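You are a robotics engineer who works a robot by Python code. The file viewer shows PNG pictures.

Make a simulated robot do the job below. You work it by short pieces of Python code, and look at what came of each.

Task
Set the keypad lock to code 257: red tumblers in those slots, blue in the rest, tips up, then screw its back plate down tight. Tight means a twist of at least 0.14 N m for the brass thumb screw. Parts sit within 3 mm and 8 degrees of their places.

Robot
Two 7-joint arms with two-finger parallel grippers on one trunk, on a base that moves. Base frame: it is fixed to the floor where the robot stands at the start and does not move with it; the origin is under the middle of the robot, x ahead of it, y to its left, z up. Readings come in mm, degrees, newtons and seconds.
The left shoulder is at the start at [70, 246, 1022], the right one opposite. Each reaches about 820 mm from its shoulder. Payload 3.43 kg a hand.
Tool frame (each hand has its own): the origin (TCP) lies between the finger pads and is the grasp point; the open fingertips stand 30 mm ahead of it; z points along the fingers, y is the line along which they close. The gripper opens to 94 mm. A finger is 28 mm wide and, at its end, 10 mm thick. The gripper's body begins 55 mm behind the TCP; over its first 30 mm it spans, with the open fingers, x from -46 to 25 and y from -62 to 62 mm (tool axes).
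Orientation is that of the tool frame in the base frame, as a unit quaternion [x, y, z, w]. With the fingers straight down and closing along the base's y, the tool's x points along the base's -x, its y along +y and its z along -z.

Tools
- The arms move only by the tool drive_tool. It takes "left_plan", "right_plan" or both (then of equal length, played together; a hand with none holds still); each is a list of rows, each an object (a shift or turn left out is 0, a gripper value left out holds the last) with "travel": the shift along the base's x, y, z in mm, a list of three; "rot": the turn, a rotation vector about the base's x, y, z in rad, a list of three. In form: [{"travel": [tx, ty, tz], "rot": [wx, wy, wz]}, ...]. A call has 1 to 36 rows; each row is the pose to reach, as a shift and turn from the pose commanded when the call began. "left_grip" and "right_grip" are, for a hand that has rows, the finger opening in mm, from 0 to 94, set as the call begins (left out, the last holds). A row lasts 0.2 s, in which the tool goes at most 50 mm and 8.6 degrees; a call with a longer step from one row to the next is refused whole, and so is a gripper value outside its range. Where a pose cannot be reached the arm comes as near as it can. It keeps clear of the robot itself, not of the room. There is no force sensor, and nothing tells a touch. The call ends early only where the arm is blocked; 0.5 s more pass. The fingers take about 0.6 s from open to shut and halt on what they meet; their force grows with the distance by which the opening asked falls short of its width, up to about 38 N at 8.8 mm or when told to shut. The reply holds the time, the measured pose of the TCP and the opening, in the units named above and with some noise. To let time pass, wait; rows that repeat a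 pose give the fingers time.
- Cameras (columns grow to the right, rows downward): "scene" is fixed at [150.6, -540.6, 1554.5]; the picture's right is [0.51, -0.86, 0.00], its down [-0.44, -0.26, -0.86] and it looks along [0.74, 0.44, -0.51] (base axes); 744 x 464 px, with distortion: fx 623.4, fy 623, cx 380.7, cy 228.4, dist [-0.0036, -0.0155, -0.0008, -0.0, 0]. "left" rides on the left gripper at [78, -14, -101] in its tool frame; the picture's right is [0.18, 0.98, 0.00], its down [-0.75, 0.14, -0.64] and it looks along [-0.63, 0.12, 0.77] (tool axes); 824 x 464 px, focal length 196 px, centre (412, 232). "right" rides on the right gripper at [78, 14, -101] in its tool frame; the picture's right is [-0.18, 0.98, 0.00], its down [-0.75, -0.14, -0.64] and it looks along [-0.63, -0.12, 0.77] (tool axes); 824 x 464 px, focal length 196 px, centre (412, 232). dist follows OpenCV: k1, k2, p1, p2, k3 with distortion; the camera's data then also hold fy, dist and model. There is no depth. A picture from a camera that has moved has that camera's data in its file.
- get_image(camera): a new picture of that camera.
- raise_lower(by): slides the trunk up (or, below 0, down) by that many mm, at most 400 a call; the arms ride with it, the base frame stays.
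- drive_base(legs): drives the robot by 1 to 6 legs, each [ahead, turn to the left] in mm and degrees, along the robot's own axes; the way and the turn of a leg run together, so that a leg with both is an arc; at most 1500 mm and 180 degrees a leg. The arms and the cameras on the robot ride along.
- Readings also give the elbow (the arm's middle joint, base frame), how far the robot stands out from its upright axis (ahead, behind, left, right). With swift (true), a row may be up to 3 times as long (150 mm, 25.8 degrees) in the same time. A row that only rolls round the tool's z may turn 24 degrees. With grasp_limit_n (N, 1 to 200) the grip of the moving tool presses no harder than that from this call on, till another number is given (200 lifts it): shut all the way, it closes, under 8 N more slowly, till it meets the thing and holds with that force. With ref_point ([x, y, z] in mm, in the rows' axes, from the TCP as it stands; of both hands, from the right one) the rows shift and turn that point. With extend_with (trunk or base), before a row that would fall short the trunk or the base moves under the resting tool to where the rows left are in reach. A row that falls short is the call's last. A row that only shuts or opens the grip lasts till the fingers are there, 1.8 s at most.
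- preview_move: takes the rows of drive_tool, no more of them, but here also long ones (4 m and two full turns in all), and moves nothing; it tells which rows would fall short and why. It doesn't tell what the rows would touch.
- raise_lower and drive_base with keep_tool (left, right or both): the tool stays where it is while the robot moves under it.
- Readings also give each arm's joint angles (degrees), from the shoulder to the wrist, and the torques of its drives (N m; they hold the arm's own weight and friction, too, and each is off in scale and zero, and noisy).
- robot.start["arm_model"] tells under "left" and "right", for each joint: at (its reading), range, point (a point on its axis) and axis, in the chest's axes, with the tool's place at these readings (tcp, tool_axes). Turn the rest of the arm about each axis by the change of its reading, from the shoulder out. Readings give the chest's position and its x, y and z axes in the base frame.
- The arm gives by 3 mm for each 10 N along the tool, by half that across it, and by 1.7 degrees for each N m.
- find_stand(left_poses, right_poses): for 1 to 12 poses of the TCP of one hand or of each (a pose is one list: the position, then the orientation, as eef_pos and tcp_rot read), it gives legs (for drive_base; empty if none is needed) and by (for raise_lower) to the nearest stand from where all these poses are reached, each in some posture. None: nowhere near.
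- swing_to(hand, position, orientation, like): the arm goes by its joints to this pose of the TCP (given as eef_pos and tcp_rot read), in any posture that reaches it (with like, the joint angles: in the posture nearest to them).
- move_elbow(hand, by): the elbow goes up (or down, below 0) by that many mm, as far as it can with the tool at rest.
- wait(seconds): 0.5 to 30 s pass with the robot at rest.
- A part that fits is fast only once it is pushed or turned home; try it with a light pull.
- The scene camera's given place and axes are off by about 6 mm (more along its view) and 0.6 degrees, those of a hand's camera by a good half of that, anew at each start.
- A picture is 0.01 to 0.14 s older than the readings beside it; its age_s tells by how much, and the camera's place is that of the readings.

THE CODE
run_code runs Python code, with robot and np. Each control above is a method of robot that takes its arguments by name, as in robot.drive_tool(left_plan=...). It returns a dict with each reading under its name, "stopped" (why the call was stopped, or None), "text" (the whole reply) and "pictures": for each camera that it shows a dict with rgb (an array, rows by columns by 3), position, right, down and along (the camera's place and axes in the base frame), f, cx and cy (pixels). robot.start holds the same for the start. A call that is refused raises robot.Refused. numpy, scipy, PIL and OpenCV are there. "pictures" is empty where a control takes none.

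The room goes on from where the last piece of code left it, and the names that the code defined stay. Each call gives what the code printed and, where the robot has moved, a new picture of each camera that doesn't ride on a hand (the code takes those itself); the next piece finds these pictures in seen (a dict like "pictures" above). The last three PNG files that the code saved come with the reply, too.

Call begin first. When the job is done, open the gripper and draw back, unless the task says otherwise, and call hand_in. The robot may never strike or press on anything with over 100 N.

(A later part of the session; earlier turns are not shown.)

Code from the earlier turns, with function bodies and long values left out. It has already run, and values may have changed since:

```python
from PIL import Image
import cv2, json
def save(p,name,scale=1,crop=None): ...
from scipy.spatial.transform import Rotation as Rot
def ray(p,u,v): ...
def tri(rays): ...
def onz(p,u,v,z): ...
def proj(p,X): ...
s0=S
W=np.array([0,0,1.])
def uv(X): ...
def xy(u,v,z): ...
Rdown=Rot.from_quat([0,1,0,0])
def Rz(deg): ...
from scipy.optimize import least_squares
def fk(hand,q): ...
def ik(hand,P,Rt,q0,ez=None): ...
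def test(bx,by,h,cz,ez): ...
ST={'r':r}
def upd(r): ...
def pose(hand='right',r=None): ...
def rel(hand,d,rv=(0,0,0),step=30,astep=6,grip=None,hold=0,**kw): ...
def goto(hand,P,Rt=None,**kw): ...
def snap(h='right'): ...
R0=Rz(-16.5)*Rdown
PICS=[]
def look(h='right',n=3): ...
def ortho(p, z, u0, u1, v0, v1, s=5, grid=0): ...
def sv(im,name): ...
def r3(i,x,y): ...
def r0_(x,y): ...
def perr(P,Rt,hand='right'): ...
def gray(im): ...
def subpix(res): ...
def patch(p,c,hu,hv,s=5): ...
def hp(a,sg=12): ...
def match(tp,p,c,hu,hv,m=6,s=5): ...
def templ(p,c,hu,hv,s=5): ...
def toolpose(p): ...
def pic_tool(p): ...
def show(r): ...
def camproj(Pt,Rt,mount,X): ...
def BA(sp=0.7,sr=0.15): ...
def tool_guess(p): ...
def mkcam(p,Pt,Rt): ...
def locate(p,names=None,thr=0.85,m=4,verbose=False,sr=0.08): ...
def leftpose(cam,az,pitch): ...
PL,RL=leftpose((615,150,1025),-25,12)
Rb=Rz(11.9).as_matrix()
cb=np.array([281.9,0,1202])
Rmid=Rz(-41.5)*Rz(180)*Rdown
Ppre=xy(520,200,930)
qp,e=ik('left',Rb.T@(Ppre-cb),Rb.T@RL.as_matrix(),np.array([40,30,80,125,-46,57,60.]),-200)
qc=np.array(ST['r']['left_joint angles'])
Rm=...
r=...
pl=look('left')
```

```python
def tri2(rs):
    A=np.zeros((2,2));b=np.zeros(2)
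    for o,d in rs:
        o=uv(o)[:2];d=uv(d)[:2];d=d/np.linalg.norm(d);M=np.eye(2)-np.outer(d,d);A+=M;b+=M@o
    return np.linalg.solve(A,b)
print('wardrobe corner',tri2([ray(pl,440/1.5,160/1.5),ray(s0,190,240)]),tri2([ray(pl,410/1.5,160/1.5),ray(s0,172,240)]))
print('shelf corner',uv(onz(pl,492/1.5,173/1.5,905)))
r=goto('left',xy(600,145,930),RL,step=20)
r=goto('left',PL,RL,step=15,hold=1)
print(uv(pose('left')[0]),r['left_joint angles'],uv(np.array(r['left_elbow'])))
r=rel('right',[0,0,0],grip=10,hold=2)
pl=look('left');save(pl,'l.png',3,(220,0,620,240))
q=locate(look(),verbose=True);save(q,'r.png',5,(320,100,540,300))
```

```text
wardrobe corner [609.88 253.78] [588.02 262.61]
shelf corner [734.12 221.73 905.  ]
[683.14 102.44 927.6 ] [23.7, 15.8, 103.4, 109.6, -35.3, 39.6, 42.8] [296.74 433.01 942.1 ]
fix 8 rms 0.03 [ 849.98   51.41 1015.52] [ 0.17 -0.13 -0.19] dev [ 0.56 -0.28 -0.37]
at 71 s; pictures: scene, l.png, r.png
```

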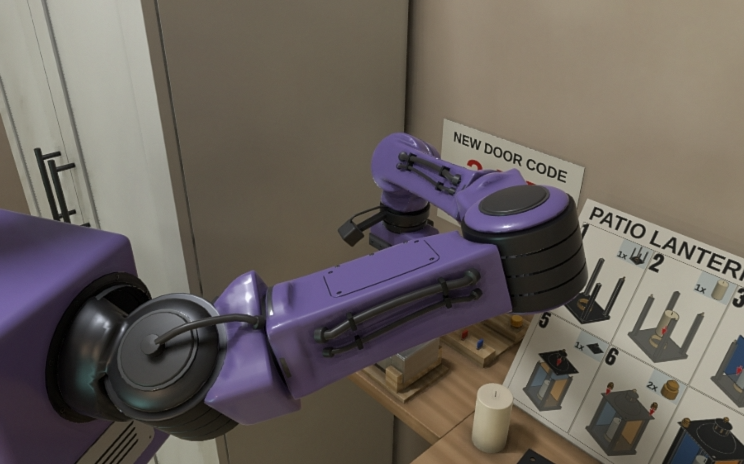

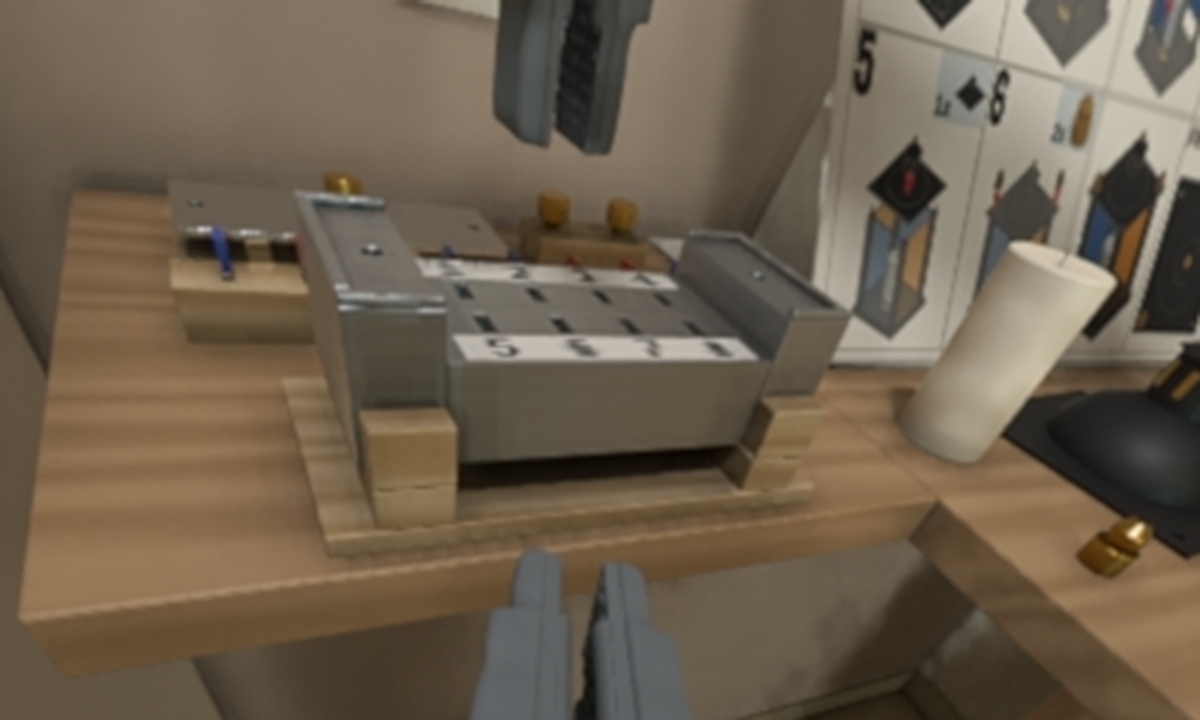

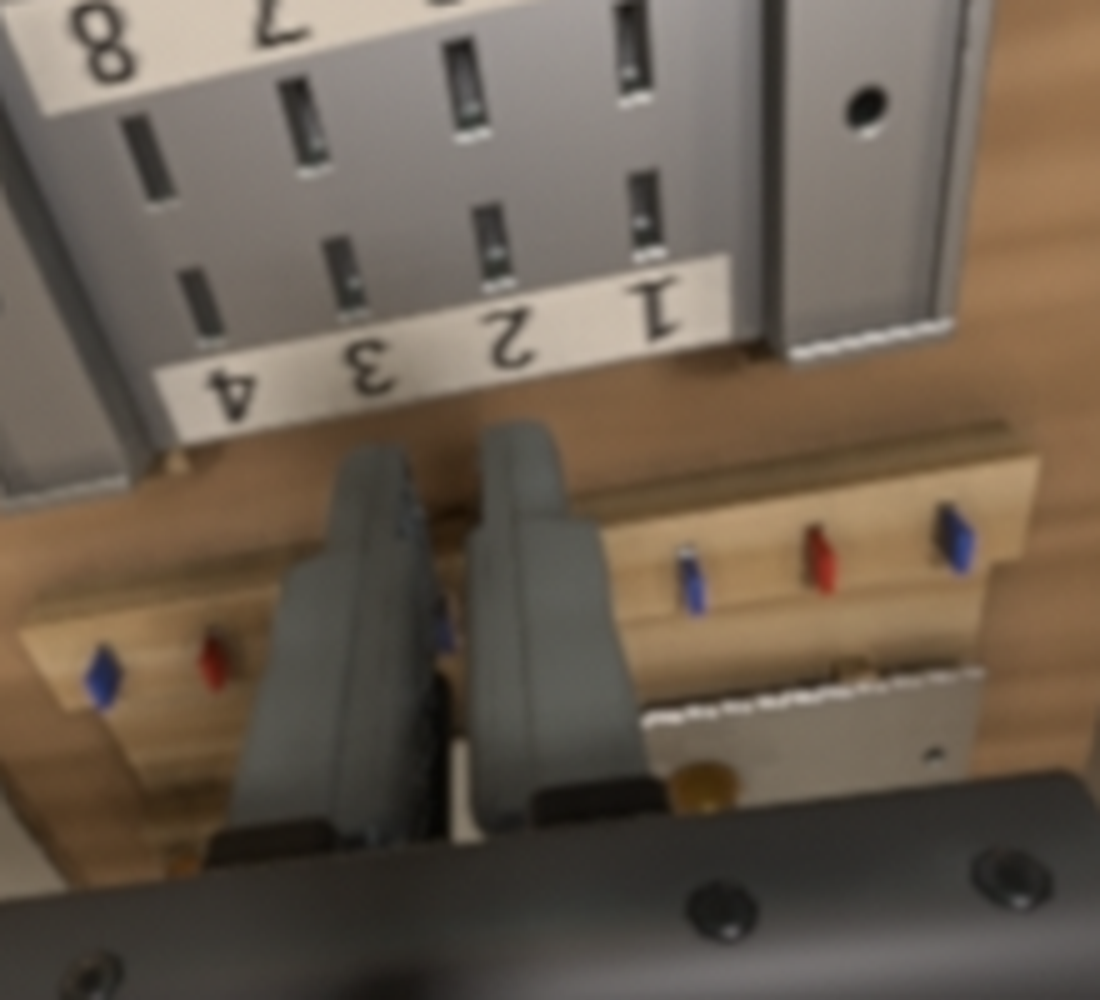

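```python
def toolview(q,x,y0,y1,z0,z1,s=10,plane='x'):
    ys=y0+(np.arange(int((y1-y0)*s))+.5)/s;zs=z0+(np.arange(int((z1-z0)*s))+.5)/s
    yy,zz=np.meshgrid(ys,zs)
    X=np.stack([np.full_like(yy,x),yy,zz],-1) if plane=='x' else np.stack([yy,np.full_like(yy,x),zz],-1)
    X=q['P']+q['Rt'].apply(X.reshape(-1,3))
    px=proj(q,X).reshape(yy.shape+(2,)).astype(np.float32)
    im=cv2.remap(q['rgb'],px[...,0]-.5,px[...,1]-.5,cv2.INTER_CUBIC)
    for y in np.arange(np.ceil(y0/5)*5,y1,5):
        a=int((y-y0)*s);cv2.line(im,(a,0),(a,10),(0,255,0),1);cv2.putText(im,str(int(y)),(a-8,22),0,0.35,(0,255,0),1)
    for z in np.arange(np.ceil(z0/5)*5,z1,5):
        a=int((z-z0)*s);cv2.line(im,(0,a),(10,a),(0,255,0),1);cv2.putText(im,str(int(z)),(12,a+4),0,0.35,(0,255,0),1)
    return im
goto('right',xy(795,50,1003),R0,hold=1)
G={}
for g in [40,20,10,0]:
    r=rel('right',[0,0,0],grip=g,hold=2);G[g]=locate(look(n=4),verbose=True);print(r['right_grip_width'])
    G[g]['L']=look('left')
sv(np.vstack([np.hstack([toolview(G[g],14,-35,35,-20,45,8) for g in gs]) for gs in [[40,20],[10,0]]]),'t.png')
goto('right',xy(795,50,1003),Rz(65)*R0,hold=1)
q=locate(look(),verbose=True);pl=look('left');q['L']=pl;Gside=q
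a=Image.fromarray(G[10]['L']['rgb']).crop((340,0,480,130)).resize((700,650),Image.LANCZOS);b=Image.fromarray(pl['rgb']).crop((340,0,480,130)).resize((700,650),Image.LANCZOS)
sv(np.hstack([np.array(a),np.array(b)]),'l.png')
```

```text
fix 6 rms 0.04 [ 795.04   49.05 1004.65] [ 0.18 -0.18 -0.18] dev [-0.3   0.1  -0.25]
39.9
fix 4 rms 0.02 [ 794.54   49.6  1004.27] [ 0.17 -0.17 -0.2 ] dev [ 0.97  0.26 -0.72]
20.0
fix 5 rms 0.04 [ 794.67   49.5  1004.18] [ 0.19 -0.19 -0.2 ] dev [ 0.87  0.25 -0.6 ]
10.1
fix 5 rms 0.02 [ 794.85   49.41 1004.02] [ 0.18 -0.18 -0.2 ] dev [ 0.88  0.26 -0.6 ]
0.0
fix 6 rms 0.03 [ 795.58   52.13 1003.17] [-0.01 -0.06 65.26] dev [0.39 0.44 0.38]
at 79 s; pictures: scene, t.png, l.png
```

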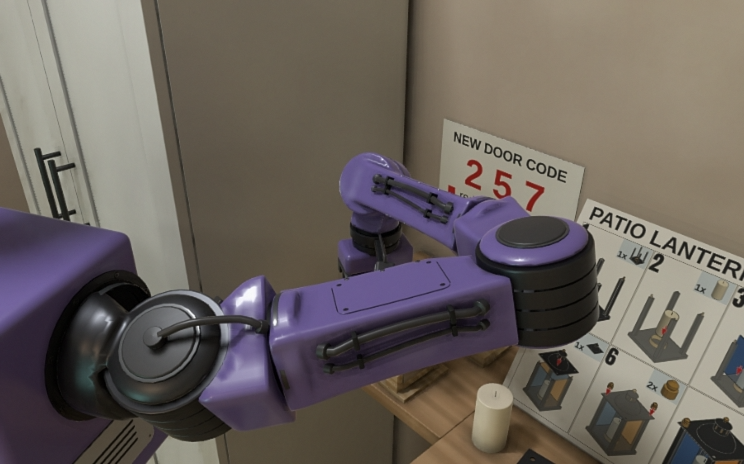

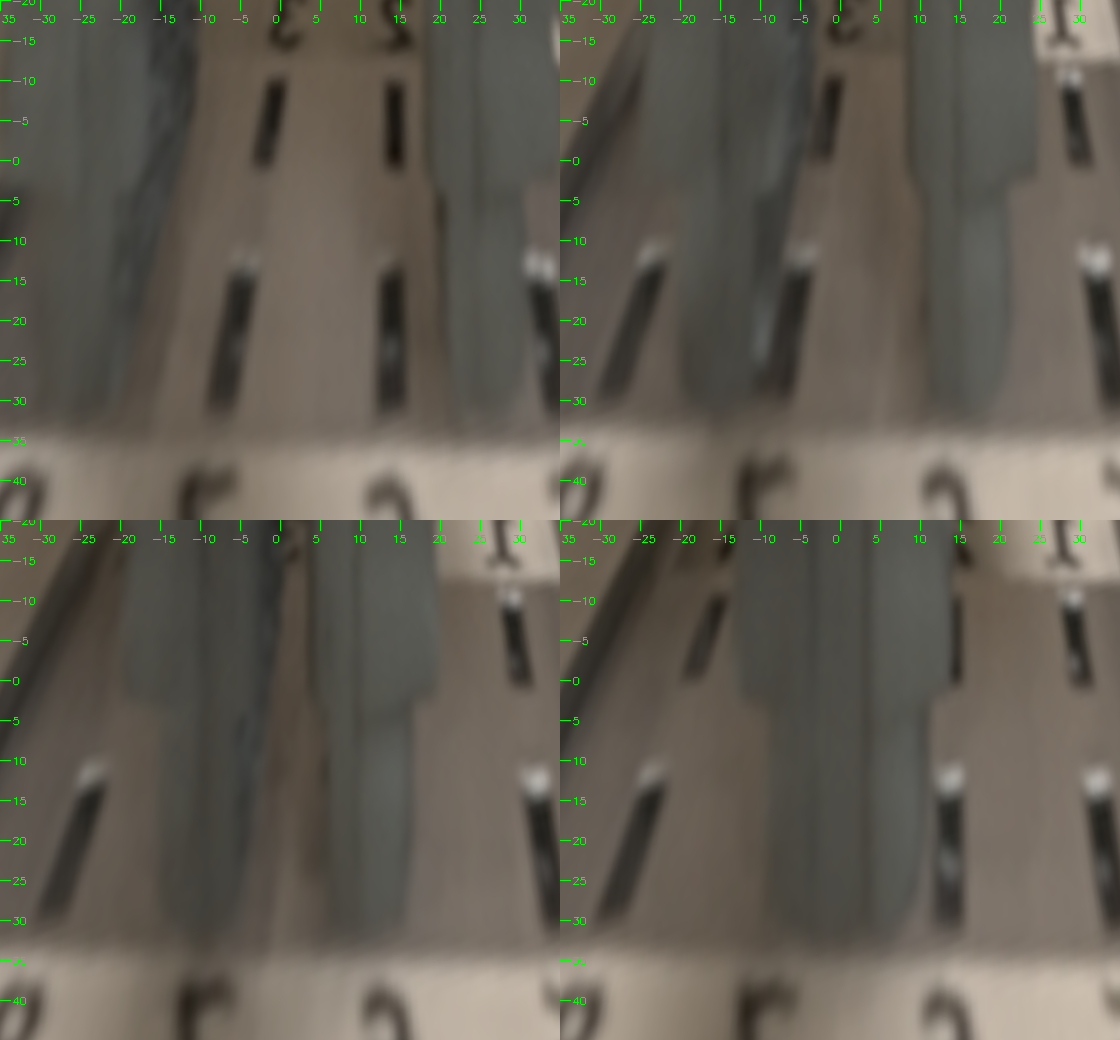

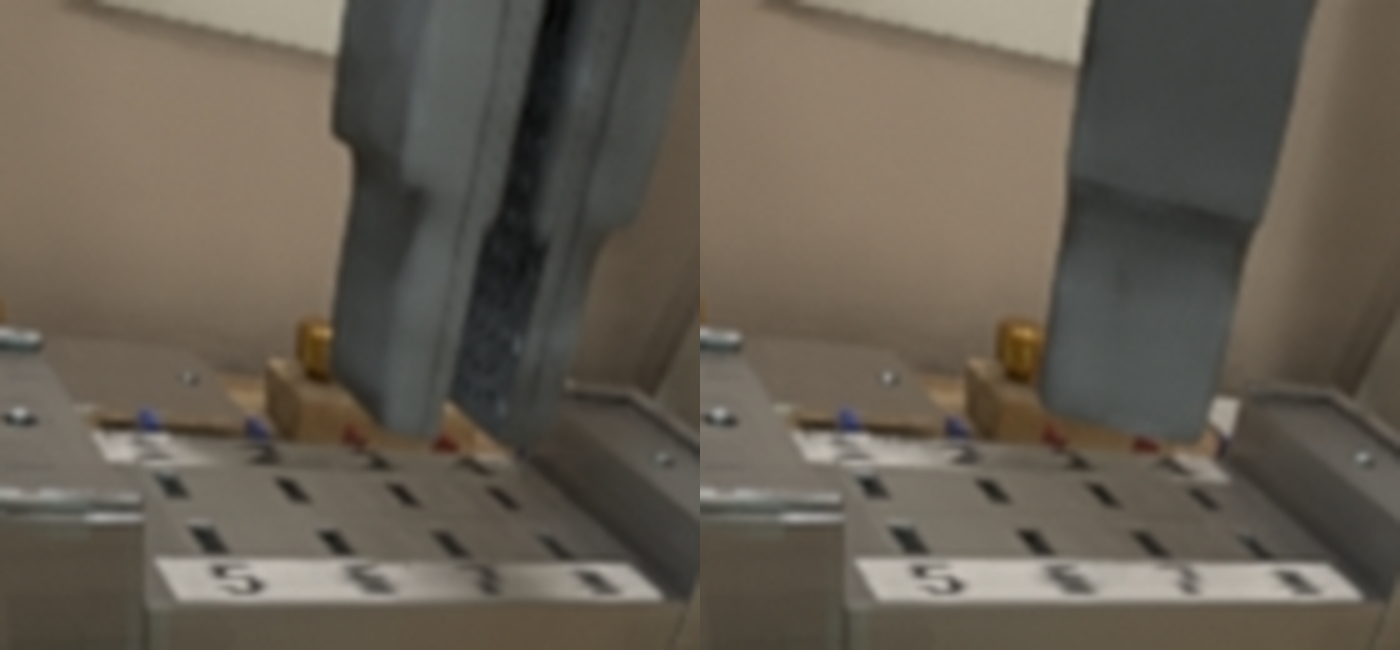

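```python
goto('right',xy(815,50,1015),R0,grip=94)
mp=[]
for (u,v,z,yaw) in [(865,120,1012,0),(865,-15,1012,0),(885,50,1012,0),(905,-10,1000,0),(905,120,1000,0),(950,120,1000,0),(950,50,1000,0),(950,-10,1000,0),(990,10,1000,0),(990,100,1000,0)]:
    goto('right',xy(u,v,z),Rz(yaw)*R0,hold=2)
    p=look();mp.append(p['id']);print(p['id'],end=' ');q=locate(p,verbose=True);p['q']=q
ims=[ortho(PICS[i]['q'],922,885,1040,-90,190,2) for i in mp]
sv(np.vstack([np.hstack(ims[j:j+2]) for j in (0,2,4)]),'o1.png')
sv(np.vstack([np.hstack(ims[j:j+2]) for j in (6,8)]),'o2.png')
goto('right',xy(930,50,1020),R0)
```

```text
39 fix 8 rms 0.02 [ 865.66  119.73 1012.93] [ 0.13 -0.08  0.28] dev [ 0.07 -1.14 -0.35]
40 fix 8 rms 0.03 [ 862.98  -16.98 1010.23] [-0.02  0.07 -0.12] dev [-1.08 -0.61 -0.02]
41 fix 6 rms 0.04 [ 884.48   48.43 1012.18] [-0.24  0.29 -0.2 ] dev [ 0.18 -0.93 -0.01]
42 fix 4 rms 0.05 [ 904.74   -9.97 1001.6 ] [ 0.04 -0.57 -0.13] dev [-0.14 -1.06  0.42]
43 fix 4 rms 0.03 [905.88 119.68 999.2 ] [ 0.07 -0.03  0.32] dev [ 0.85 -0.21  0.02]
44 fix 3 rms 0.04 [949.37 120.35 999.49] [-0.02  0.22 -0.07] dev [ 0.32 -0.06 -0.31]
45 no fix []
46 no fix []
47 no fix []
48 no fix []
at 95 s; pictures: scene, o1.png, o2.png
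```

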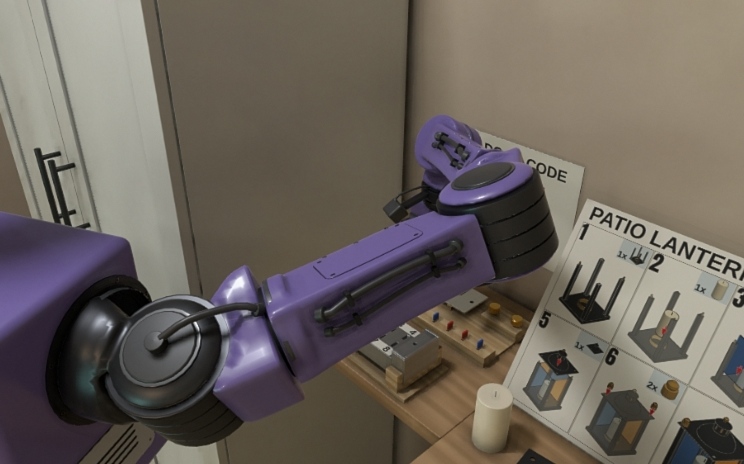

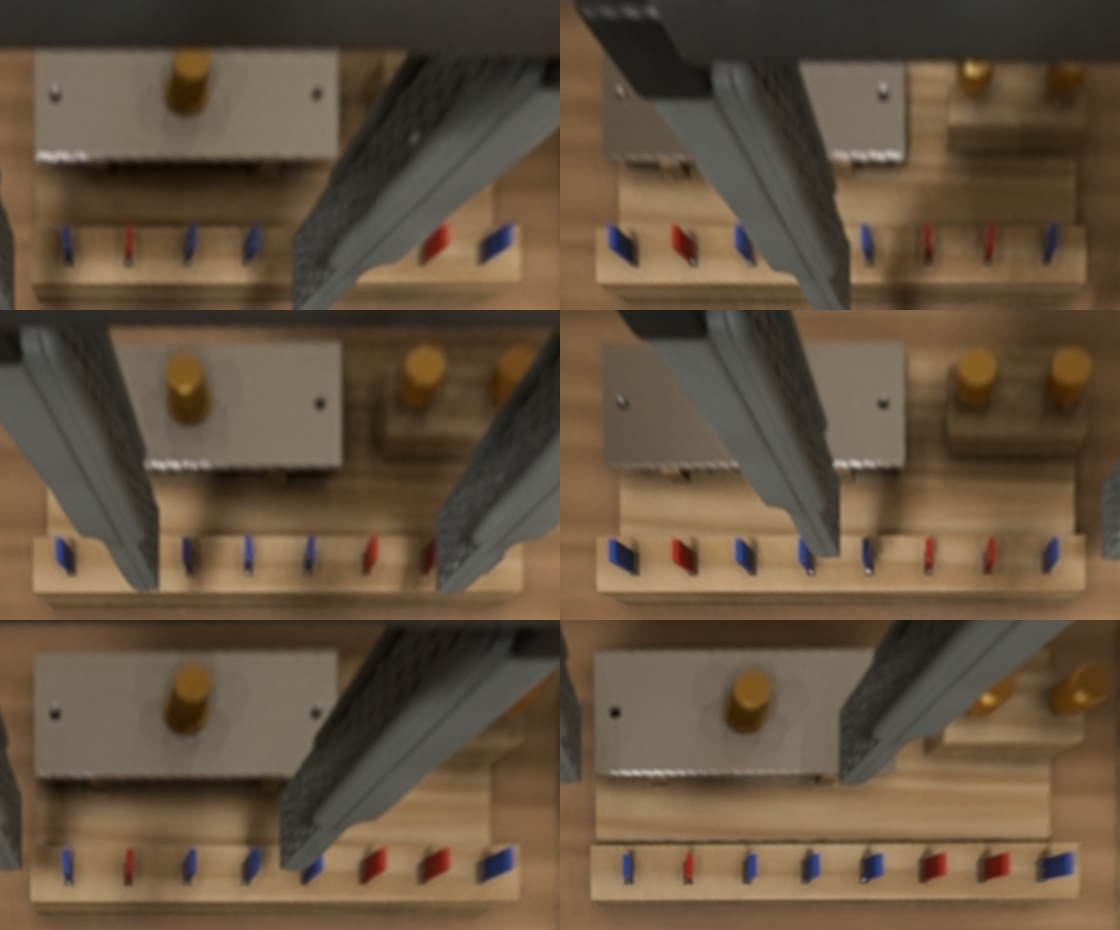

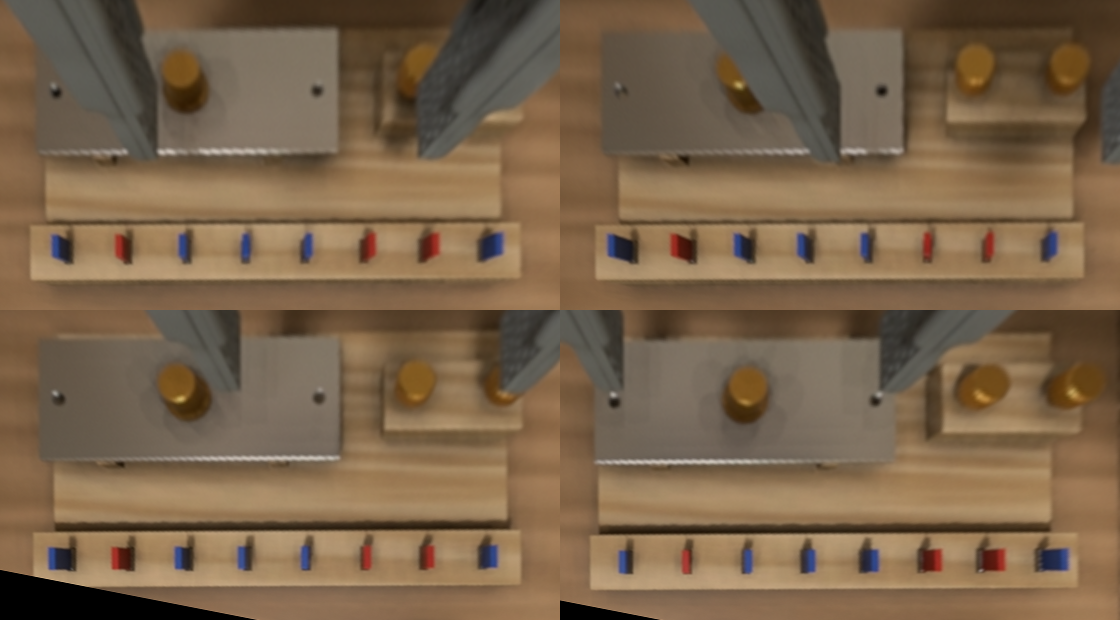

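```python
ims=[ortho(PICS[i]['q'],934,900,935,20,135,10,5) for i in (47,48,45)]
sv(np.vstack(ims),'o1.png')
qs=[locate(PICS[i]) for i in (1,39,40,41,4)]
ims=[ortho(q,950.67,790,835,0,100,12,5) for q in (qs[0],qs[4])]
sv(np.vstack(ims),'o2.png')
```

```text
at 95 s; pictures: o1.png, o2.png
```

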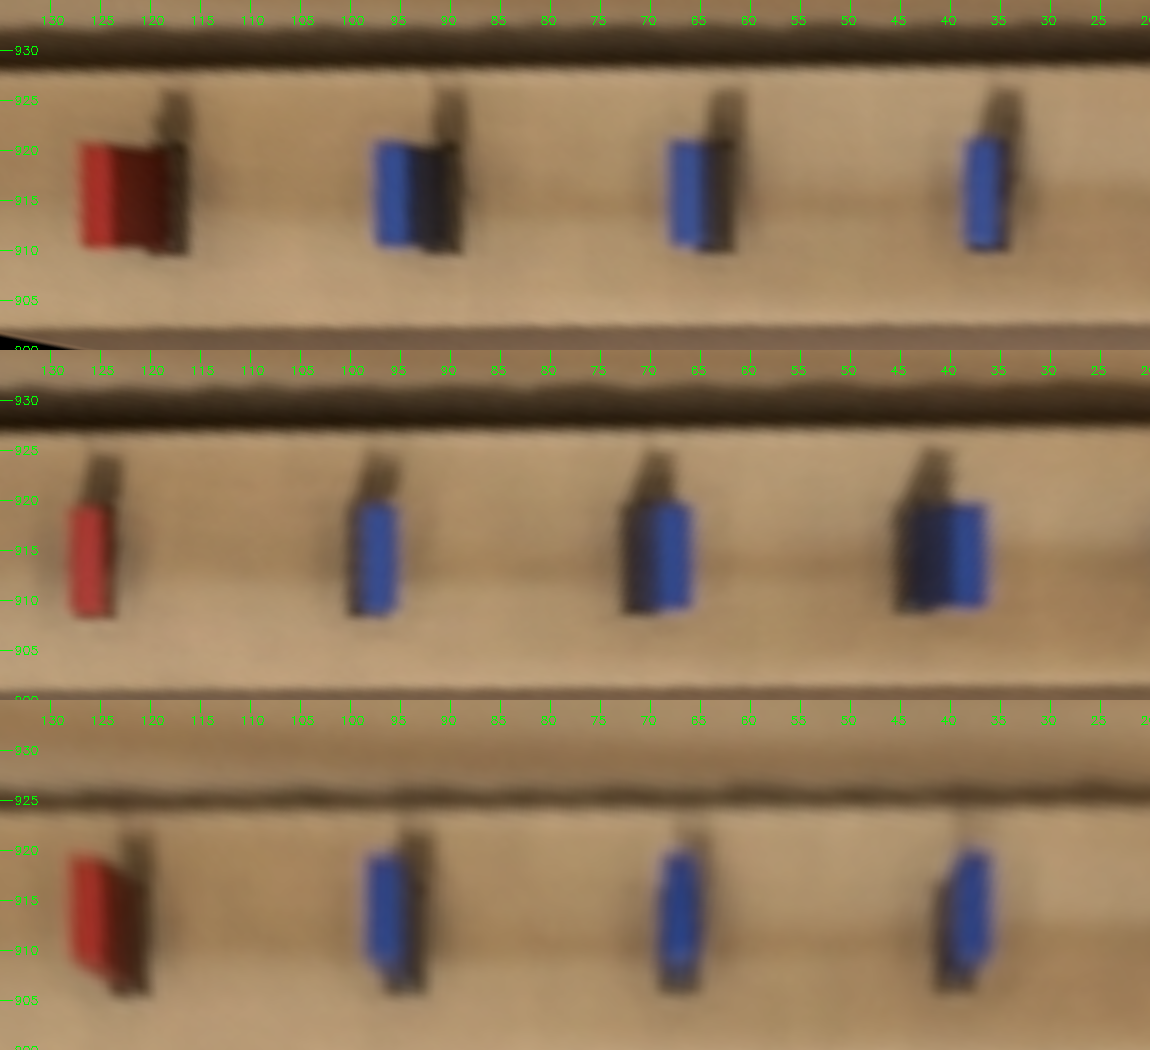

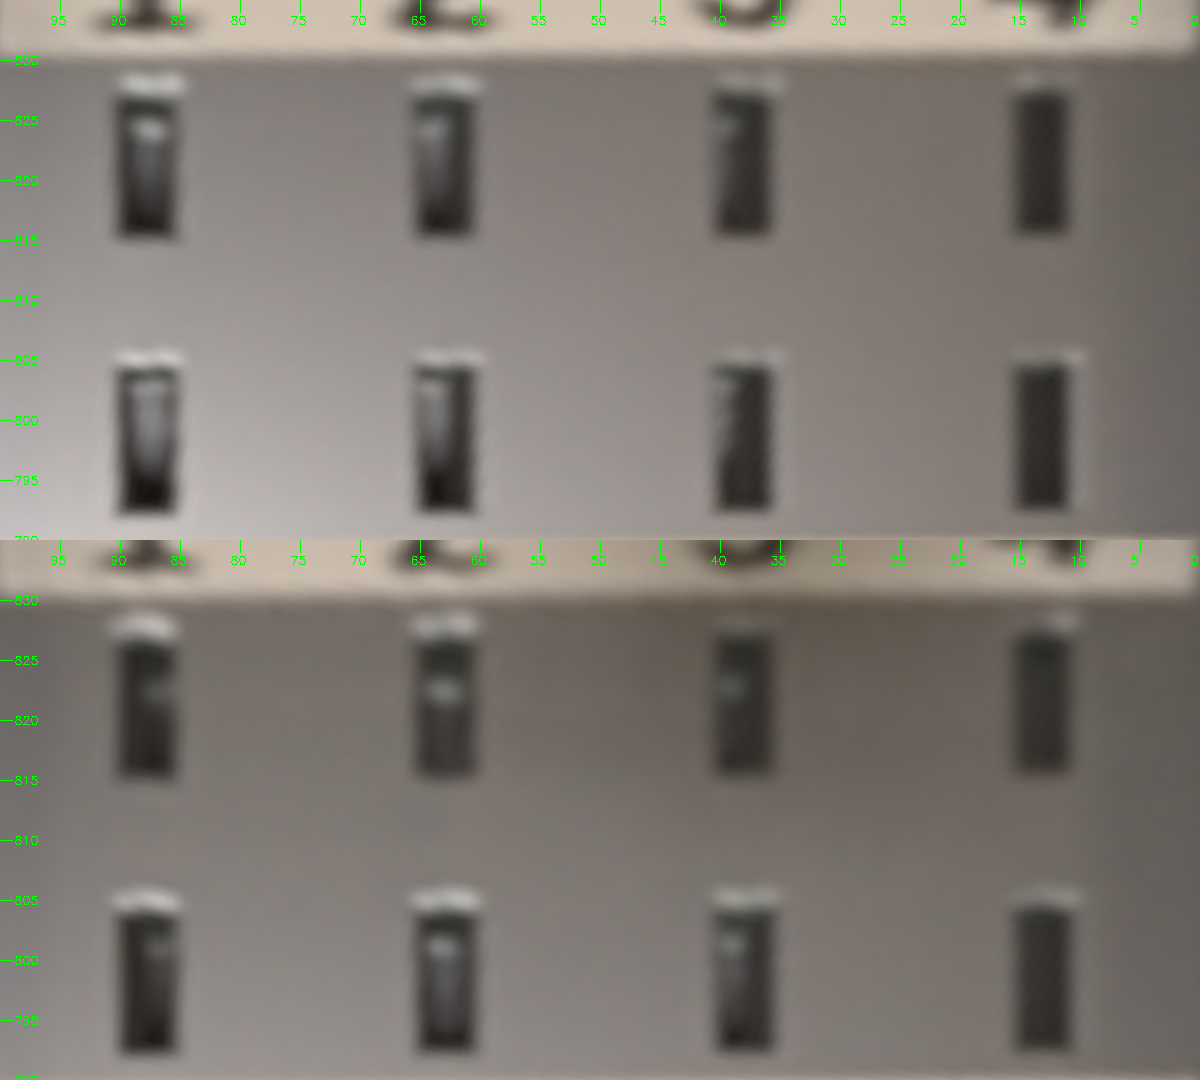

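```python
qs=[locate(PICS[i],verbose=True) for i in (9,12,41)]
ims=[ortho(q,950.67,790,832,0,100,9,5) for q in qs]
sv(np.vstack(ims),'o2.png')
# tumbler boxes
from scipy.spatial import ConvexHull
COL='brbbbrrb'
def chroma(rgb,c):
    a=rgb.astype(np.float32)+4;s=a.sum(-1)
    return (a[...,2]-a[...,0])/s if c=='b' else (a[...,0]-a[...,1])/s
def boxpts(u,v,zt,zb,a,b,yaw=0.3):
    cs=np.array([[x,y] for x in(-a,a) for y in(-b,b)]);t=np.radians(yaw)
    cs=cs@np.array([[np.cos(t),np.sin(t)],[-np.sin(t),np.cos(t)]])
    return np.array([xy(u+x,v+y,z) for x,y in cs for z in (zt,zb)])
def sil(q,pts,x0,y0,w,h,blur=0.8):
    px=proj(q,pts);hull=ConvexHull(px);eq=hull.equations
    S=3;gx,gy=np.meshgrid(x0+(np.arange(w*S)+.5)/S,y0+(np.arange(h*S)+.5)/S)
    d=(eq[:,0,None,None]*gx+eq[:,1,None,None]*gy+eq[:,2,None,None]).max(0)
    m=np.clip(.5-d*S,0,1)
    return cv2.GaussianBlur(m,(0,0),blur*S).reshape(h,S,w,S).mean((1,3))
for j in range(8):
    rs=[];v0=155.5-29.5*j
    for i in mp:
        q=PICS[i]['q'];c=proj(q,xy(915,v0,931));x0,y0=int(c[0])-11,int(c[1])-12
        if y0<0:continue
        ch=chroma(q['rgb'][y0:y0+24,x0:x0+22],COL[j]);bg=np.median(ch)
        if (COL[j]=='b' and bg>-0.1) or (COL[j]=='r' and bg<0.05): continue
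        w=np.clip((ch-bg)/(ch.max()-bg)-0.3,0,0.4)
        if ch.max()-bg<0.2:continue
        gx,gy=np.meshgrid(x0+.5+np.arange(22),y0+.5+np.arange(24))
        if i<=44: rs.append(ray(q,(gx*w).sum()/w.sum(),(gy*w).sum()/w.sum()))
    X,e=tri(rs);print(j+1,uv(X),np.array(e))
```

```text
fix 8 rms 0.05 [ 810.87   80.01 1015.08] [-0.29 -0.35 89.81] dev [-0.4   0.36  0.51]
fix 8 rms 0.02 [ 815.09   19.39 1014.51] [ -0.23  -0.07 -69.96] dev [ 0.51 -0.32  0.19]
fix 6 rms 0.04 [ 884.48   48.43 1012.18] [-0.24  0.29 -0.2 ] dev [ 0.18 -0.93 -0.01]
1 [914.66 155.91 927.63] [0.06 0.27 0.17 0.38 0.47 0.23]
2 [915.01 125.62 927.04] [1.15 0.43 0.51 0.2  0.2 ]
3 [914.81  95.66 928.22] [0.31 0.04 0.33 0.26 0.15 0.07]
4 [914.85  65.64 928.26] [0.36 0.32 0.23 0.2  0.22]
5 [914.97  35.65 927.75] [0.35 0.78 1.01 0.27]
6 [915.36   5.78 926.65] [0.54 0.17 0.39 0.31 0.27]
7 [915.39 -24.24 926.25] [0.3  1.09 1.93 0.54 0.12 0.16]
8 [915.67 -54.4  926.78] [0.06 0.57 0.19 0.27 0.29]
at 95 s; pictures: o2.png
```

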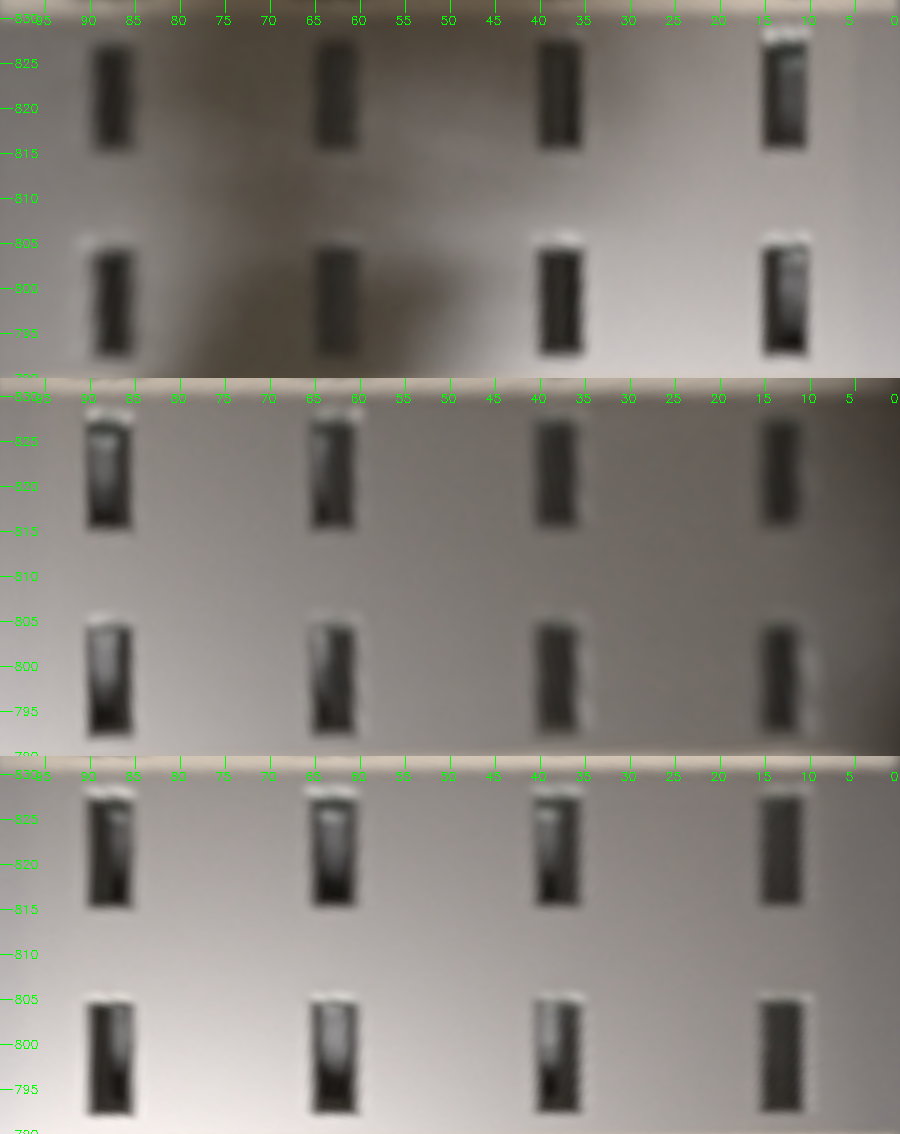

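```python
TU=np.array([[914.6+0.13*j,155.75-30.0*j] for j in range(8)])
def ov(q,pts,x0,y0,w,h,s=12,extra=[]):
    im=np.array(Image.fromarray(q['rgb']).crop((x0,y0,x0+w,y0+h)).resize((w*s,h*s),Image.BICUBIC))
    for P_ in [pts]+extra:
        px=(proj(q,P_)-[x0,y0])*s
        for a,b in [(0,2),(2,6),(6,4),(4,0),(1,3),(3,7),(7,5),(5,1),(0,1),(2,3),(4,5),(6,7)]:
            cv2.line(im,tuple(px[a].round().astype(int)),tuple(px[b].round().astype(int)),(0,255,0),1)
    return im
data=[]
for j in range(8):
    for i in mp[:6]:
        q=PICS[i]['q'];c=proj(q,xy(*TU[j],927));x0,y0=int(c[0])-12,int(c[1])-13
        g=q['rgb'][y0:y0+26,x0:x0+24].astype(float)
        if np.percentile(g[...,0]-g[...,2],35)<25 or (np.abs(g[...,0]-g[...,2])<10).mean()>0.12:continue
        data.append((j,i,x0,y0,g))
print(len(data))
def fbox(x,ret=False):
    zt,zc,zr,a,b,du,dv=x;e=[]
    for j,i,x0,y0,g in data:
        q=PICS[i]['q']
        u,v=TU[j]+[du,dv]
        top=boxpts(u,v,zt,zt-0.01,a,b);m0=sil(q,top,x0,y0,24,26)
        m1=sil(q,boxpts(u,v,zt,zc,a,b),x0,y0,24,26);m2=sil(q,boxpts(u,v,zt,zr,a,b),x0,y0,24,26)
        gx,gy=np.meshgrid(np.linspace(-1,1,24),np.linspace(-1,1,26))
        A=np.stack([m0,m1-m0,m2-m1,1-m2,(1-m2)*gx,(1-m2)*gy],-1).reshape(-1,6)
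        co=np.linalg.lstsq(A,g.reshape(-1,3),rcond=1e-3)[0];e.append((A@co-g.reshape(-1,3)).ravel())
    return np.concatenate(e)
s=least_squares(fbox,[932,924,920,5.2,1.6,0,0],loss='soft_l1',f_scale=6,diff_step=None,max_nfev=15,x_scale=1.0,jac=lambda x:np.array([(fbox(x+0.05*np.eye(7)[k])-fbox(x-0.05*np.eye(7)[k]))/0.1 for k in range(7)]).T)
print(s.x)
zt,zc,zr,a,b,du,dv=s.x
ims=[ov(PICS[i]['q'],boxpts(*(TU[j]+[du,dv]),zt,zr,a,b),x0,y0,24,26,9) for j,i,x0,y0,g in data[::max(1,len(data)//18)][:18]]
sv(np.vstack([np.hstack(ims[k:k+6]) for k in (0,6,12)]),'o1.png')
```

```text
38
[930.7  920.35 916.89   5.16   1.82   0.42  -0.12]
at 95 s; pictures: o1.png
```

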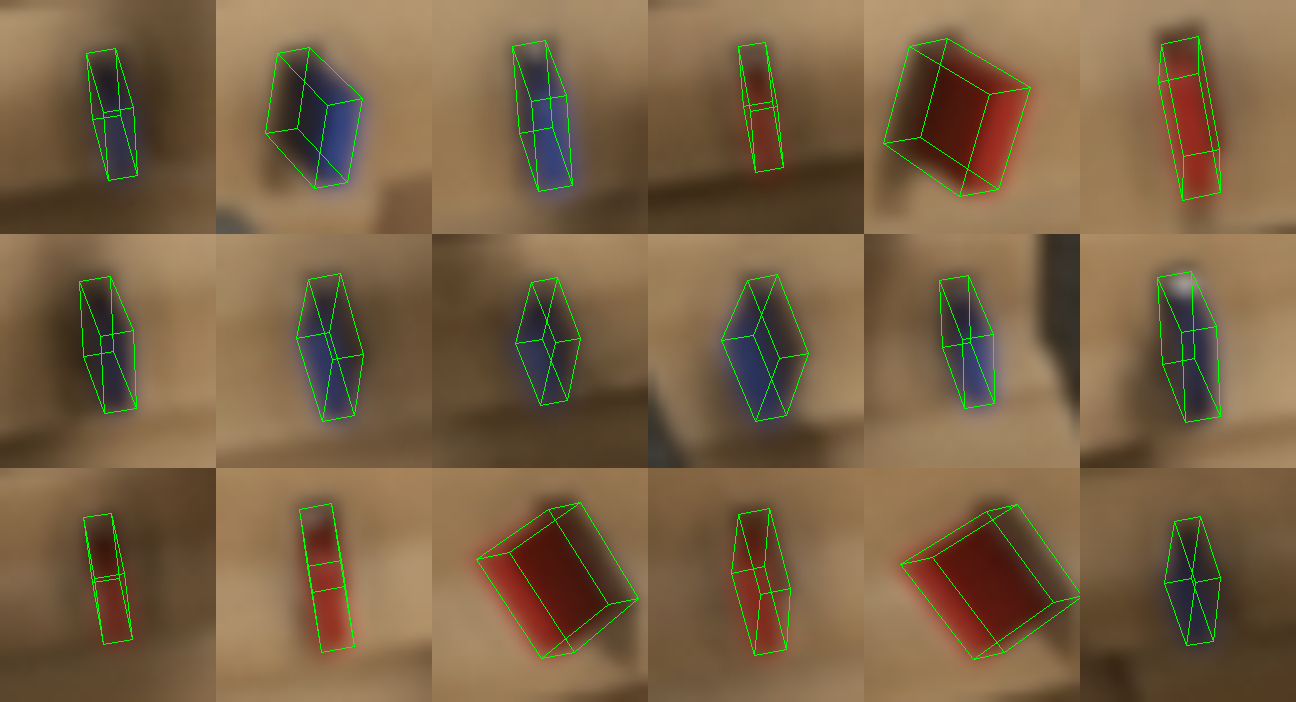

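```python
TU=TU+[0.4,-0.1];ZT=930.7;ZL=950.67
SL={}
for k in range(4):
    SL[k+1]=np.array([821.3+0.12*k,87.75-24.87*k]);SL[k+5]=np.array([798.35+0.12*k,87.85-24.87*k])
def adj(p,x):
    C=(Rot.from_rotvec(x[3:6])*Rot.from_matrix(toolpose(p))).as_matrix()
    q=dict(p);q.update(position=np.array(p['position'])+x[:3],right=C[:,0],down=C[:,1],along=C[:,2]);return q
pl=Gside['L']
im=np.array(Image.fromarray(pl['rgb']).crop((320,40,500,140)).resize((1440,800),Image.BICUBIC))
for k in SL:
    a=(proj(pl,xy(*SL[k],ZL))-[320,40])*8;cv2.circle(im,tuple(a.astype(int)),3,(0,255,0),-1)
sv(im,'l.png')
```

```text
at 95 s; pictures: l.png
```

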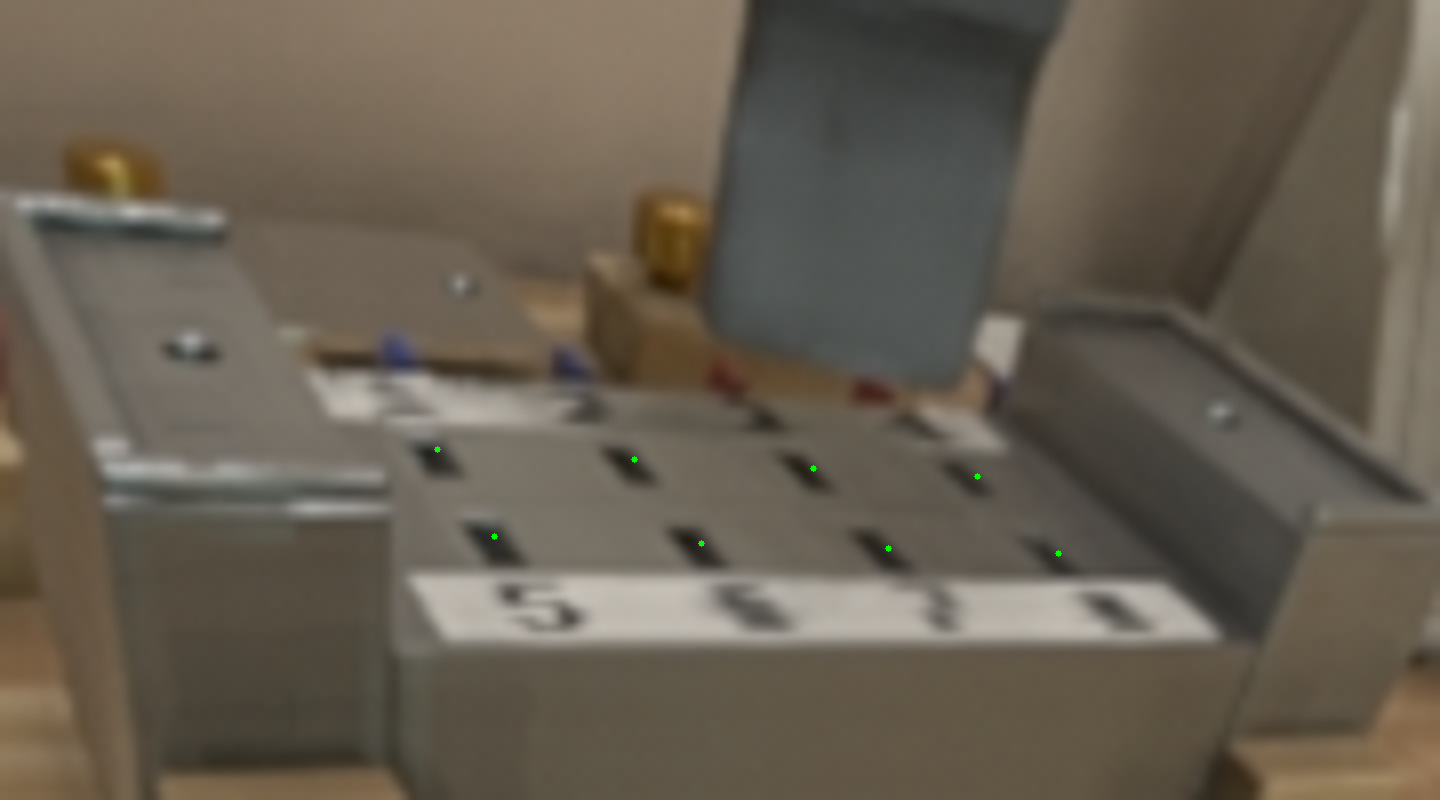

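```python
def darkc(p,c,r=4.5,ry=3.2):
    g=gray(p['rgb']);c=np.array(c,float)
    for it in range(4):
        x0,y0=int(c[0])-7,int(c[1])-5;a=g[y0:y0+11,x0:x0+15]
        gx,gy=np.meshgrid(x0+.5+np.arange(15),y0+.5+np.arange(11))
        win=np.clip(3*(1.3-np.hypot((gx-c[0])/r,(gy-c[1])/ry)),0,1)
        w=np.clip(np.median(a)*0.85-a,0,None)*win
        c=np.array([(gx*w).sum(),(gy*w).sum()])/w.sum()
    return c
def leftfit(p,ks=range(1,9)):
    X=np.array([xy(*SL[k],ZL) for k in ks]);px=np.array([darkc(p,proj(p,x)+[-0.6,0.7]) for x in X])
    s=least_squares(lambda x:np.r_[((proj(adj(p,x),X)-px)/0.15).ravel(),x[:3]/2.5,np.degrees(x[3:])/0.35],np.zeros(6),x_scale='jac')
    print('left fit',uv(s.x[:3]),np.degrees(s.x[3:]),np.sqrt(np.mean(s.fun[:-6]**2))*.15)
    return adj(p,s.x)
ql=leftfit(Gside['L']);QL0=ql
def cross(ql,q):
    a=dict(ql);a['P']=q['P'];a['Rt']=q['Rt'];return a
ql2=leftfit(G[10]['L'])
a=toolview(cross(ql,Gside),10,-25,25,-5,45,12,plane='y')
b=toolview(cross(ql2,G[10]),13,-25,25,-5,45,12,plane='x')
sv(np.hstack([a,b]),'t.png')
```

```text
left fit [-1.59  1.84  1.27] [ 0.16 -0.23 -0.49] 0.21279743610968635
left fit [-0.91  2.36  1.69] [ 0.15 -0.08 -0.65] 0.1530823638227795
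at 95 s; pictures: t.png
```

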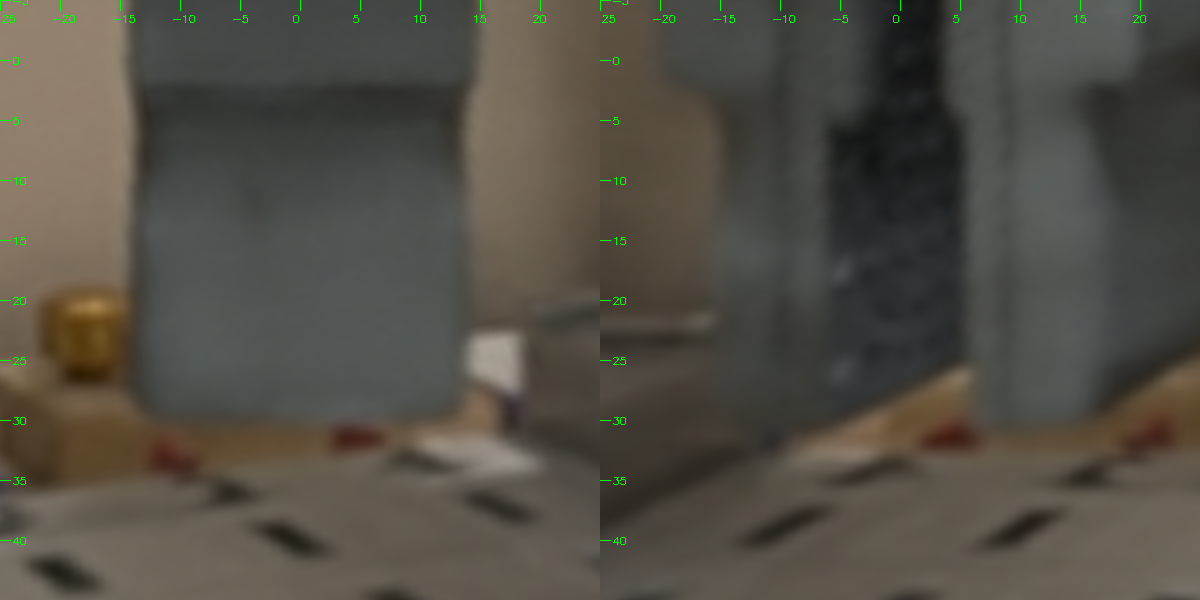

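```python
R1=Rz(0.27)*R0
def fix(n=2,**k):
    return locate(look(n=n),**k)
def servo(T,Rt=None,tol=(0.35,0.3,0.5),n=6,gain=0.85,verbose=True,atol=0.3):
    Rt=R1 if Rt is None else Rt
    T=np.array(T,float)
    for i in range(n+1):
        q=fix();e=T-uv(q['P']);rv=(Rt*q['Rt'].inv()).as_rotvec()
        ok=(np.abs(e)<=tol).all() and np.degrees(np.linalg.norm(rv))<atol
        if ok or i==n:break
        g=1 if np.abs(e).max()>2 else gain
        rel('right',xy(*(e*g)),rv*(0.8 if np.degrees(np.linalg.norm(rv))>0.15 else 0),step=15,hold=1)
    if verbose:print('servo',i,'at',uv(q['P']),'err',e,'rot',np.degrees(uv(rv)),'feat',len(q.get('used',[])))
    return q
def crop(p,X,w=70,h=60,s=8):
    c=proj(p,X);x0,y0=int(c[0]-w/2),int(c[1]-h/2)
    return np.array(Image.fromarray(p['rgb']).crop((x0,y0,x0+w,y0+h)).resize((w*s,h*s),Image.BICUBIC))
j=3
goto('right',xy(*TU[j],985),R1,grip=14,hold=2)
q=servo([*TU[j],966])
save(q,'r.png',1.5);pl=look('left')
sv(np.hstack([ov(q,boxpts(*TU[j],ZT,917,5.2,1.7),370,150,80,70,8),crop(pl,xy(*TU[j],940),80,70,8)]),'r2.png')
```

```text
servo 3 at [915.73  65.66 965.74] err [-0.34 -0.01  0.26] rot [-0.07  0.12 -0.09] feat 4
at 99 s; pictures: scene, r.png, r2.png
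```

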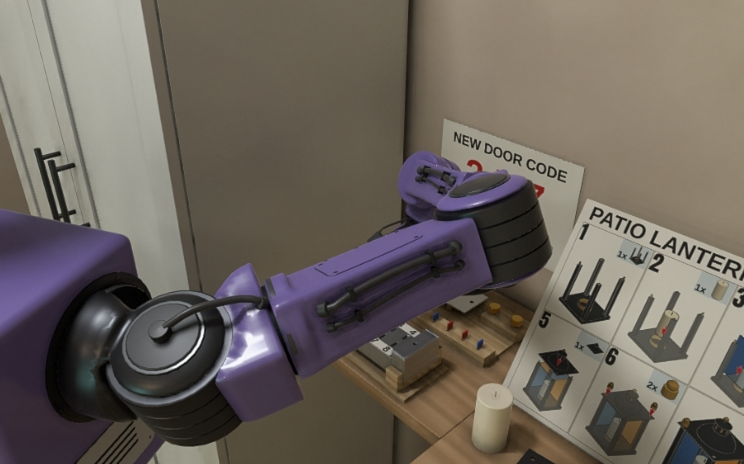

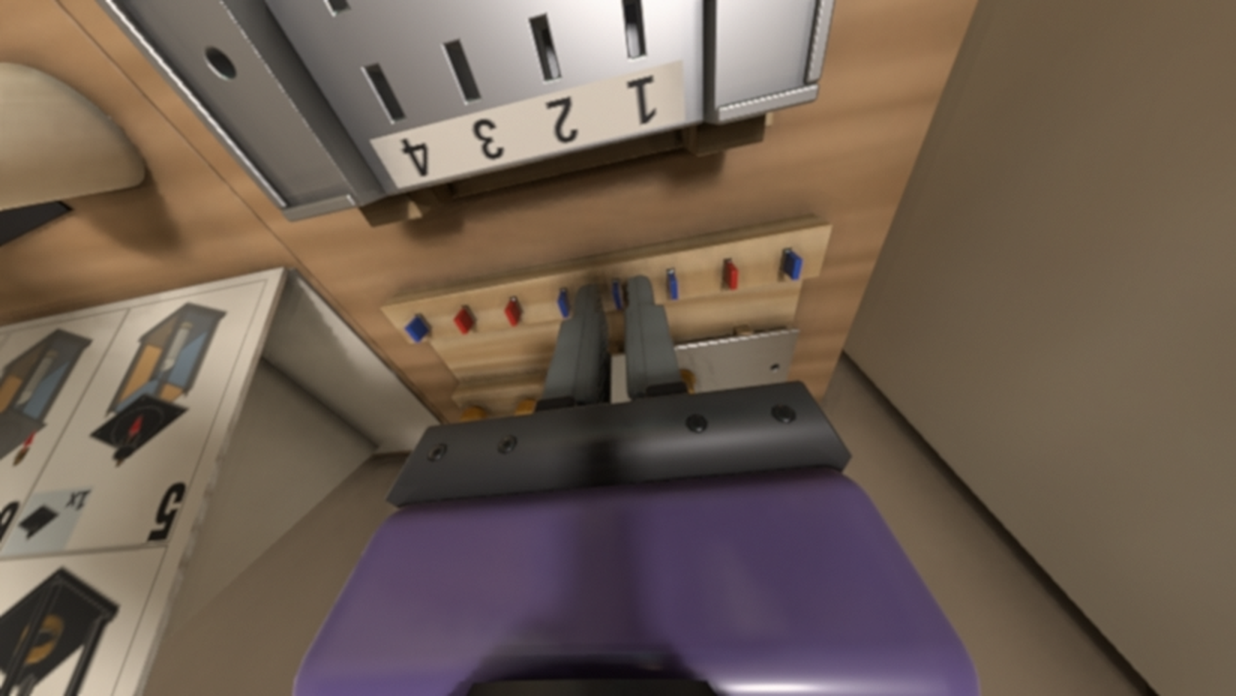

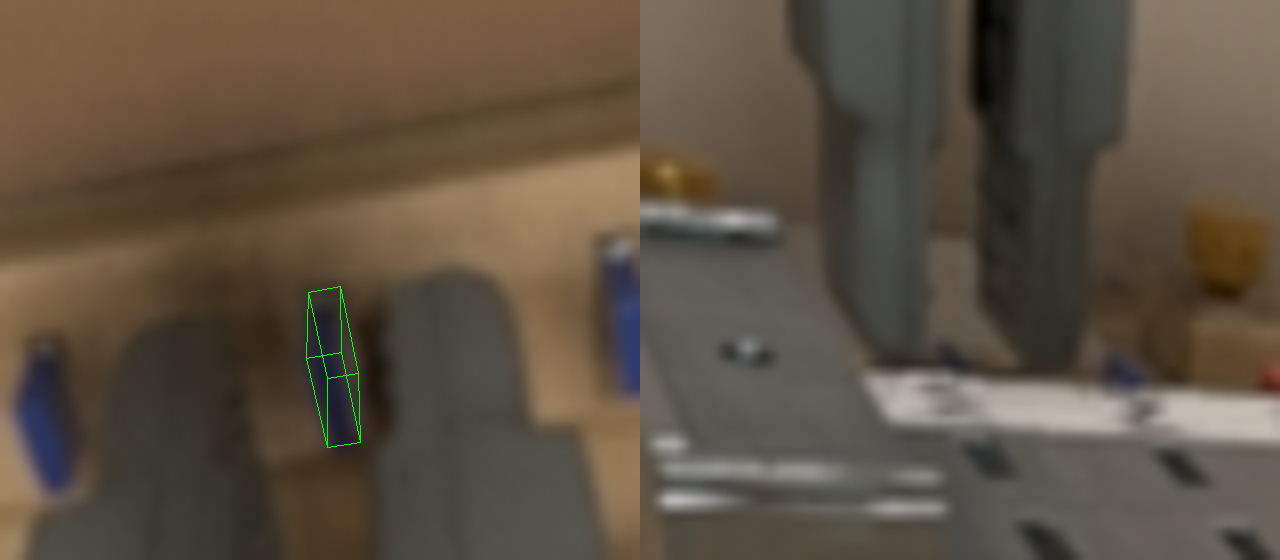

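```python
q=servo([*TU[j],953])
r=rel('right',[0,0,0],grip=0,hold=3,grasp_limit_n=20);print('width',r['right_grip_width'])
qg=fix(verbose=True)
r=rel('right',[0,0,20],step=5);print('width',r['right_grip_width'])
r=rel('right',[0,0,45],step=15,hold=1);print('width',r['right_grip_width'])
q=fix(verbose=True);pl=look('left')
sv(np.hstack([crop(qg,qg['P']-30*W,80,70,6),crop(q,q['P']-30*W,80,70,6),crop(pl,q['P']-30*W,80,70,6)]),'r2.png')
save(q,'r.png',1.5)
```

```text
servo 6 at [915.69  65.8  952.96] err [-0.3  -0.15  0.04] rot [ 0.17 -0.3  -0.09] feat 4
width 2.5
fix 4 rms 0.07 [915.61  66.11 953.11] [-0.17  0.33  0.37] dev [-0.4  -0.95  0.06]
width 2.5
width 2.5
fix 4 rms 0.03 [ 915.67   66.63 1018.79] [-0.14  0.31  0.4 ] dev [-0.15 -0.08 -0.91]
at 107 s; pictures: scene, r2.png, r.png
```

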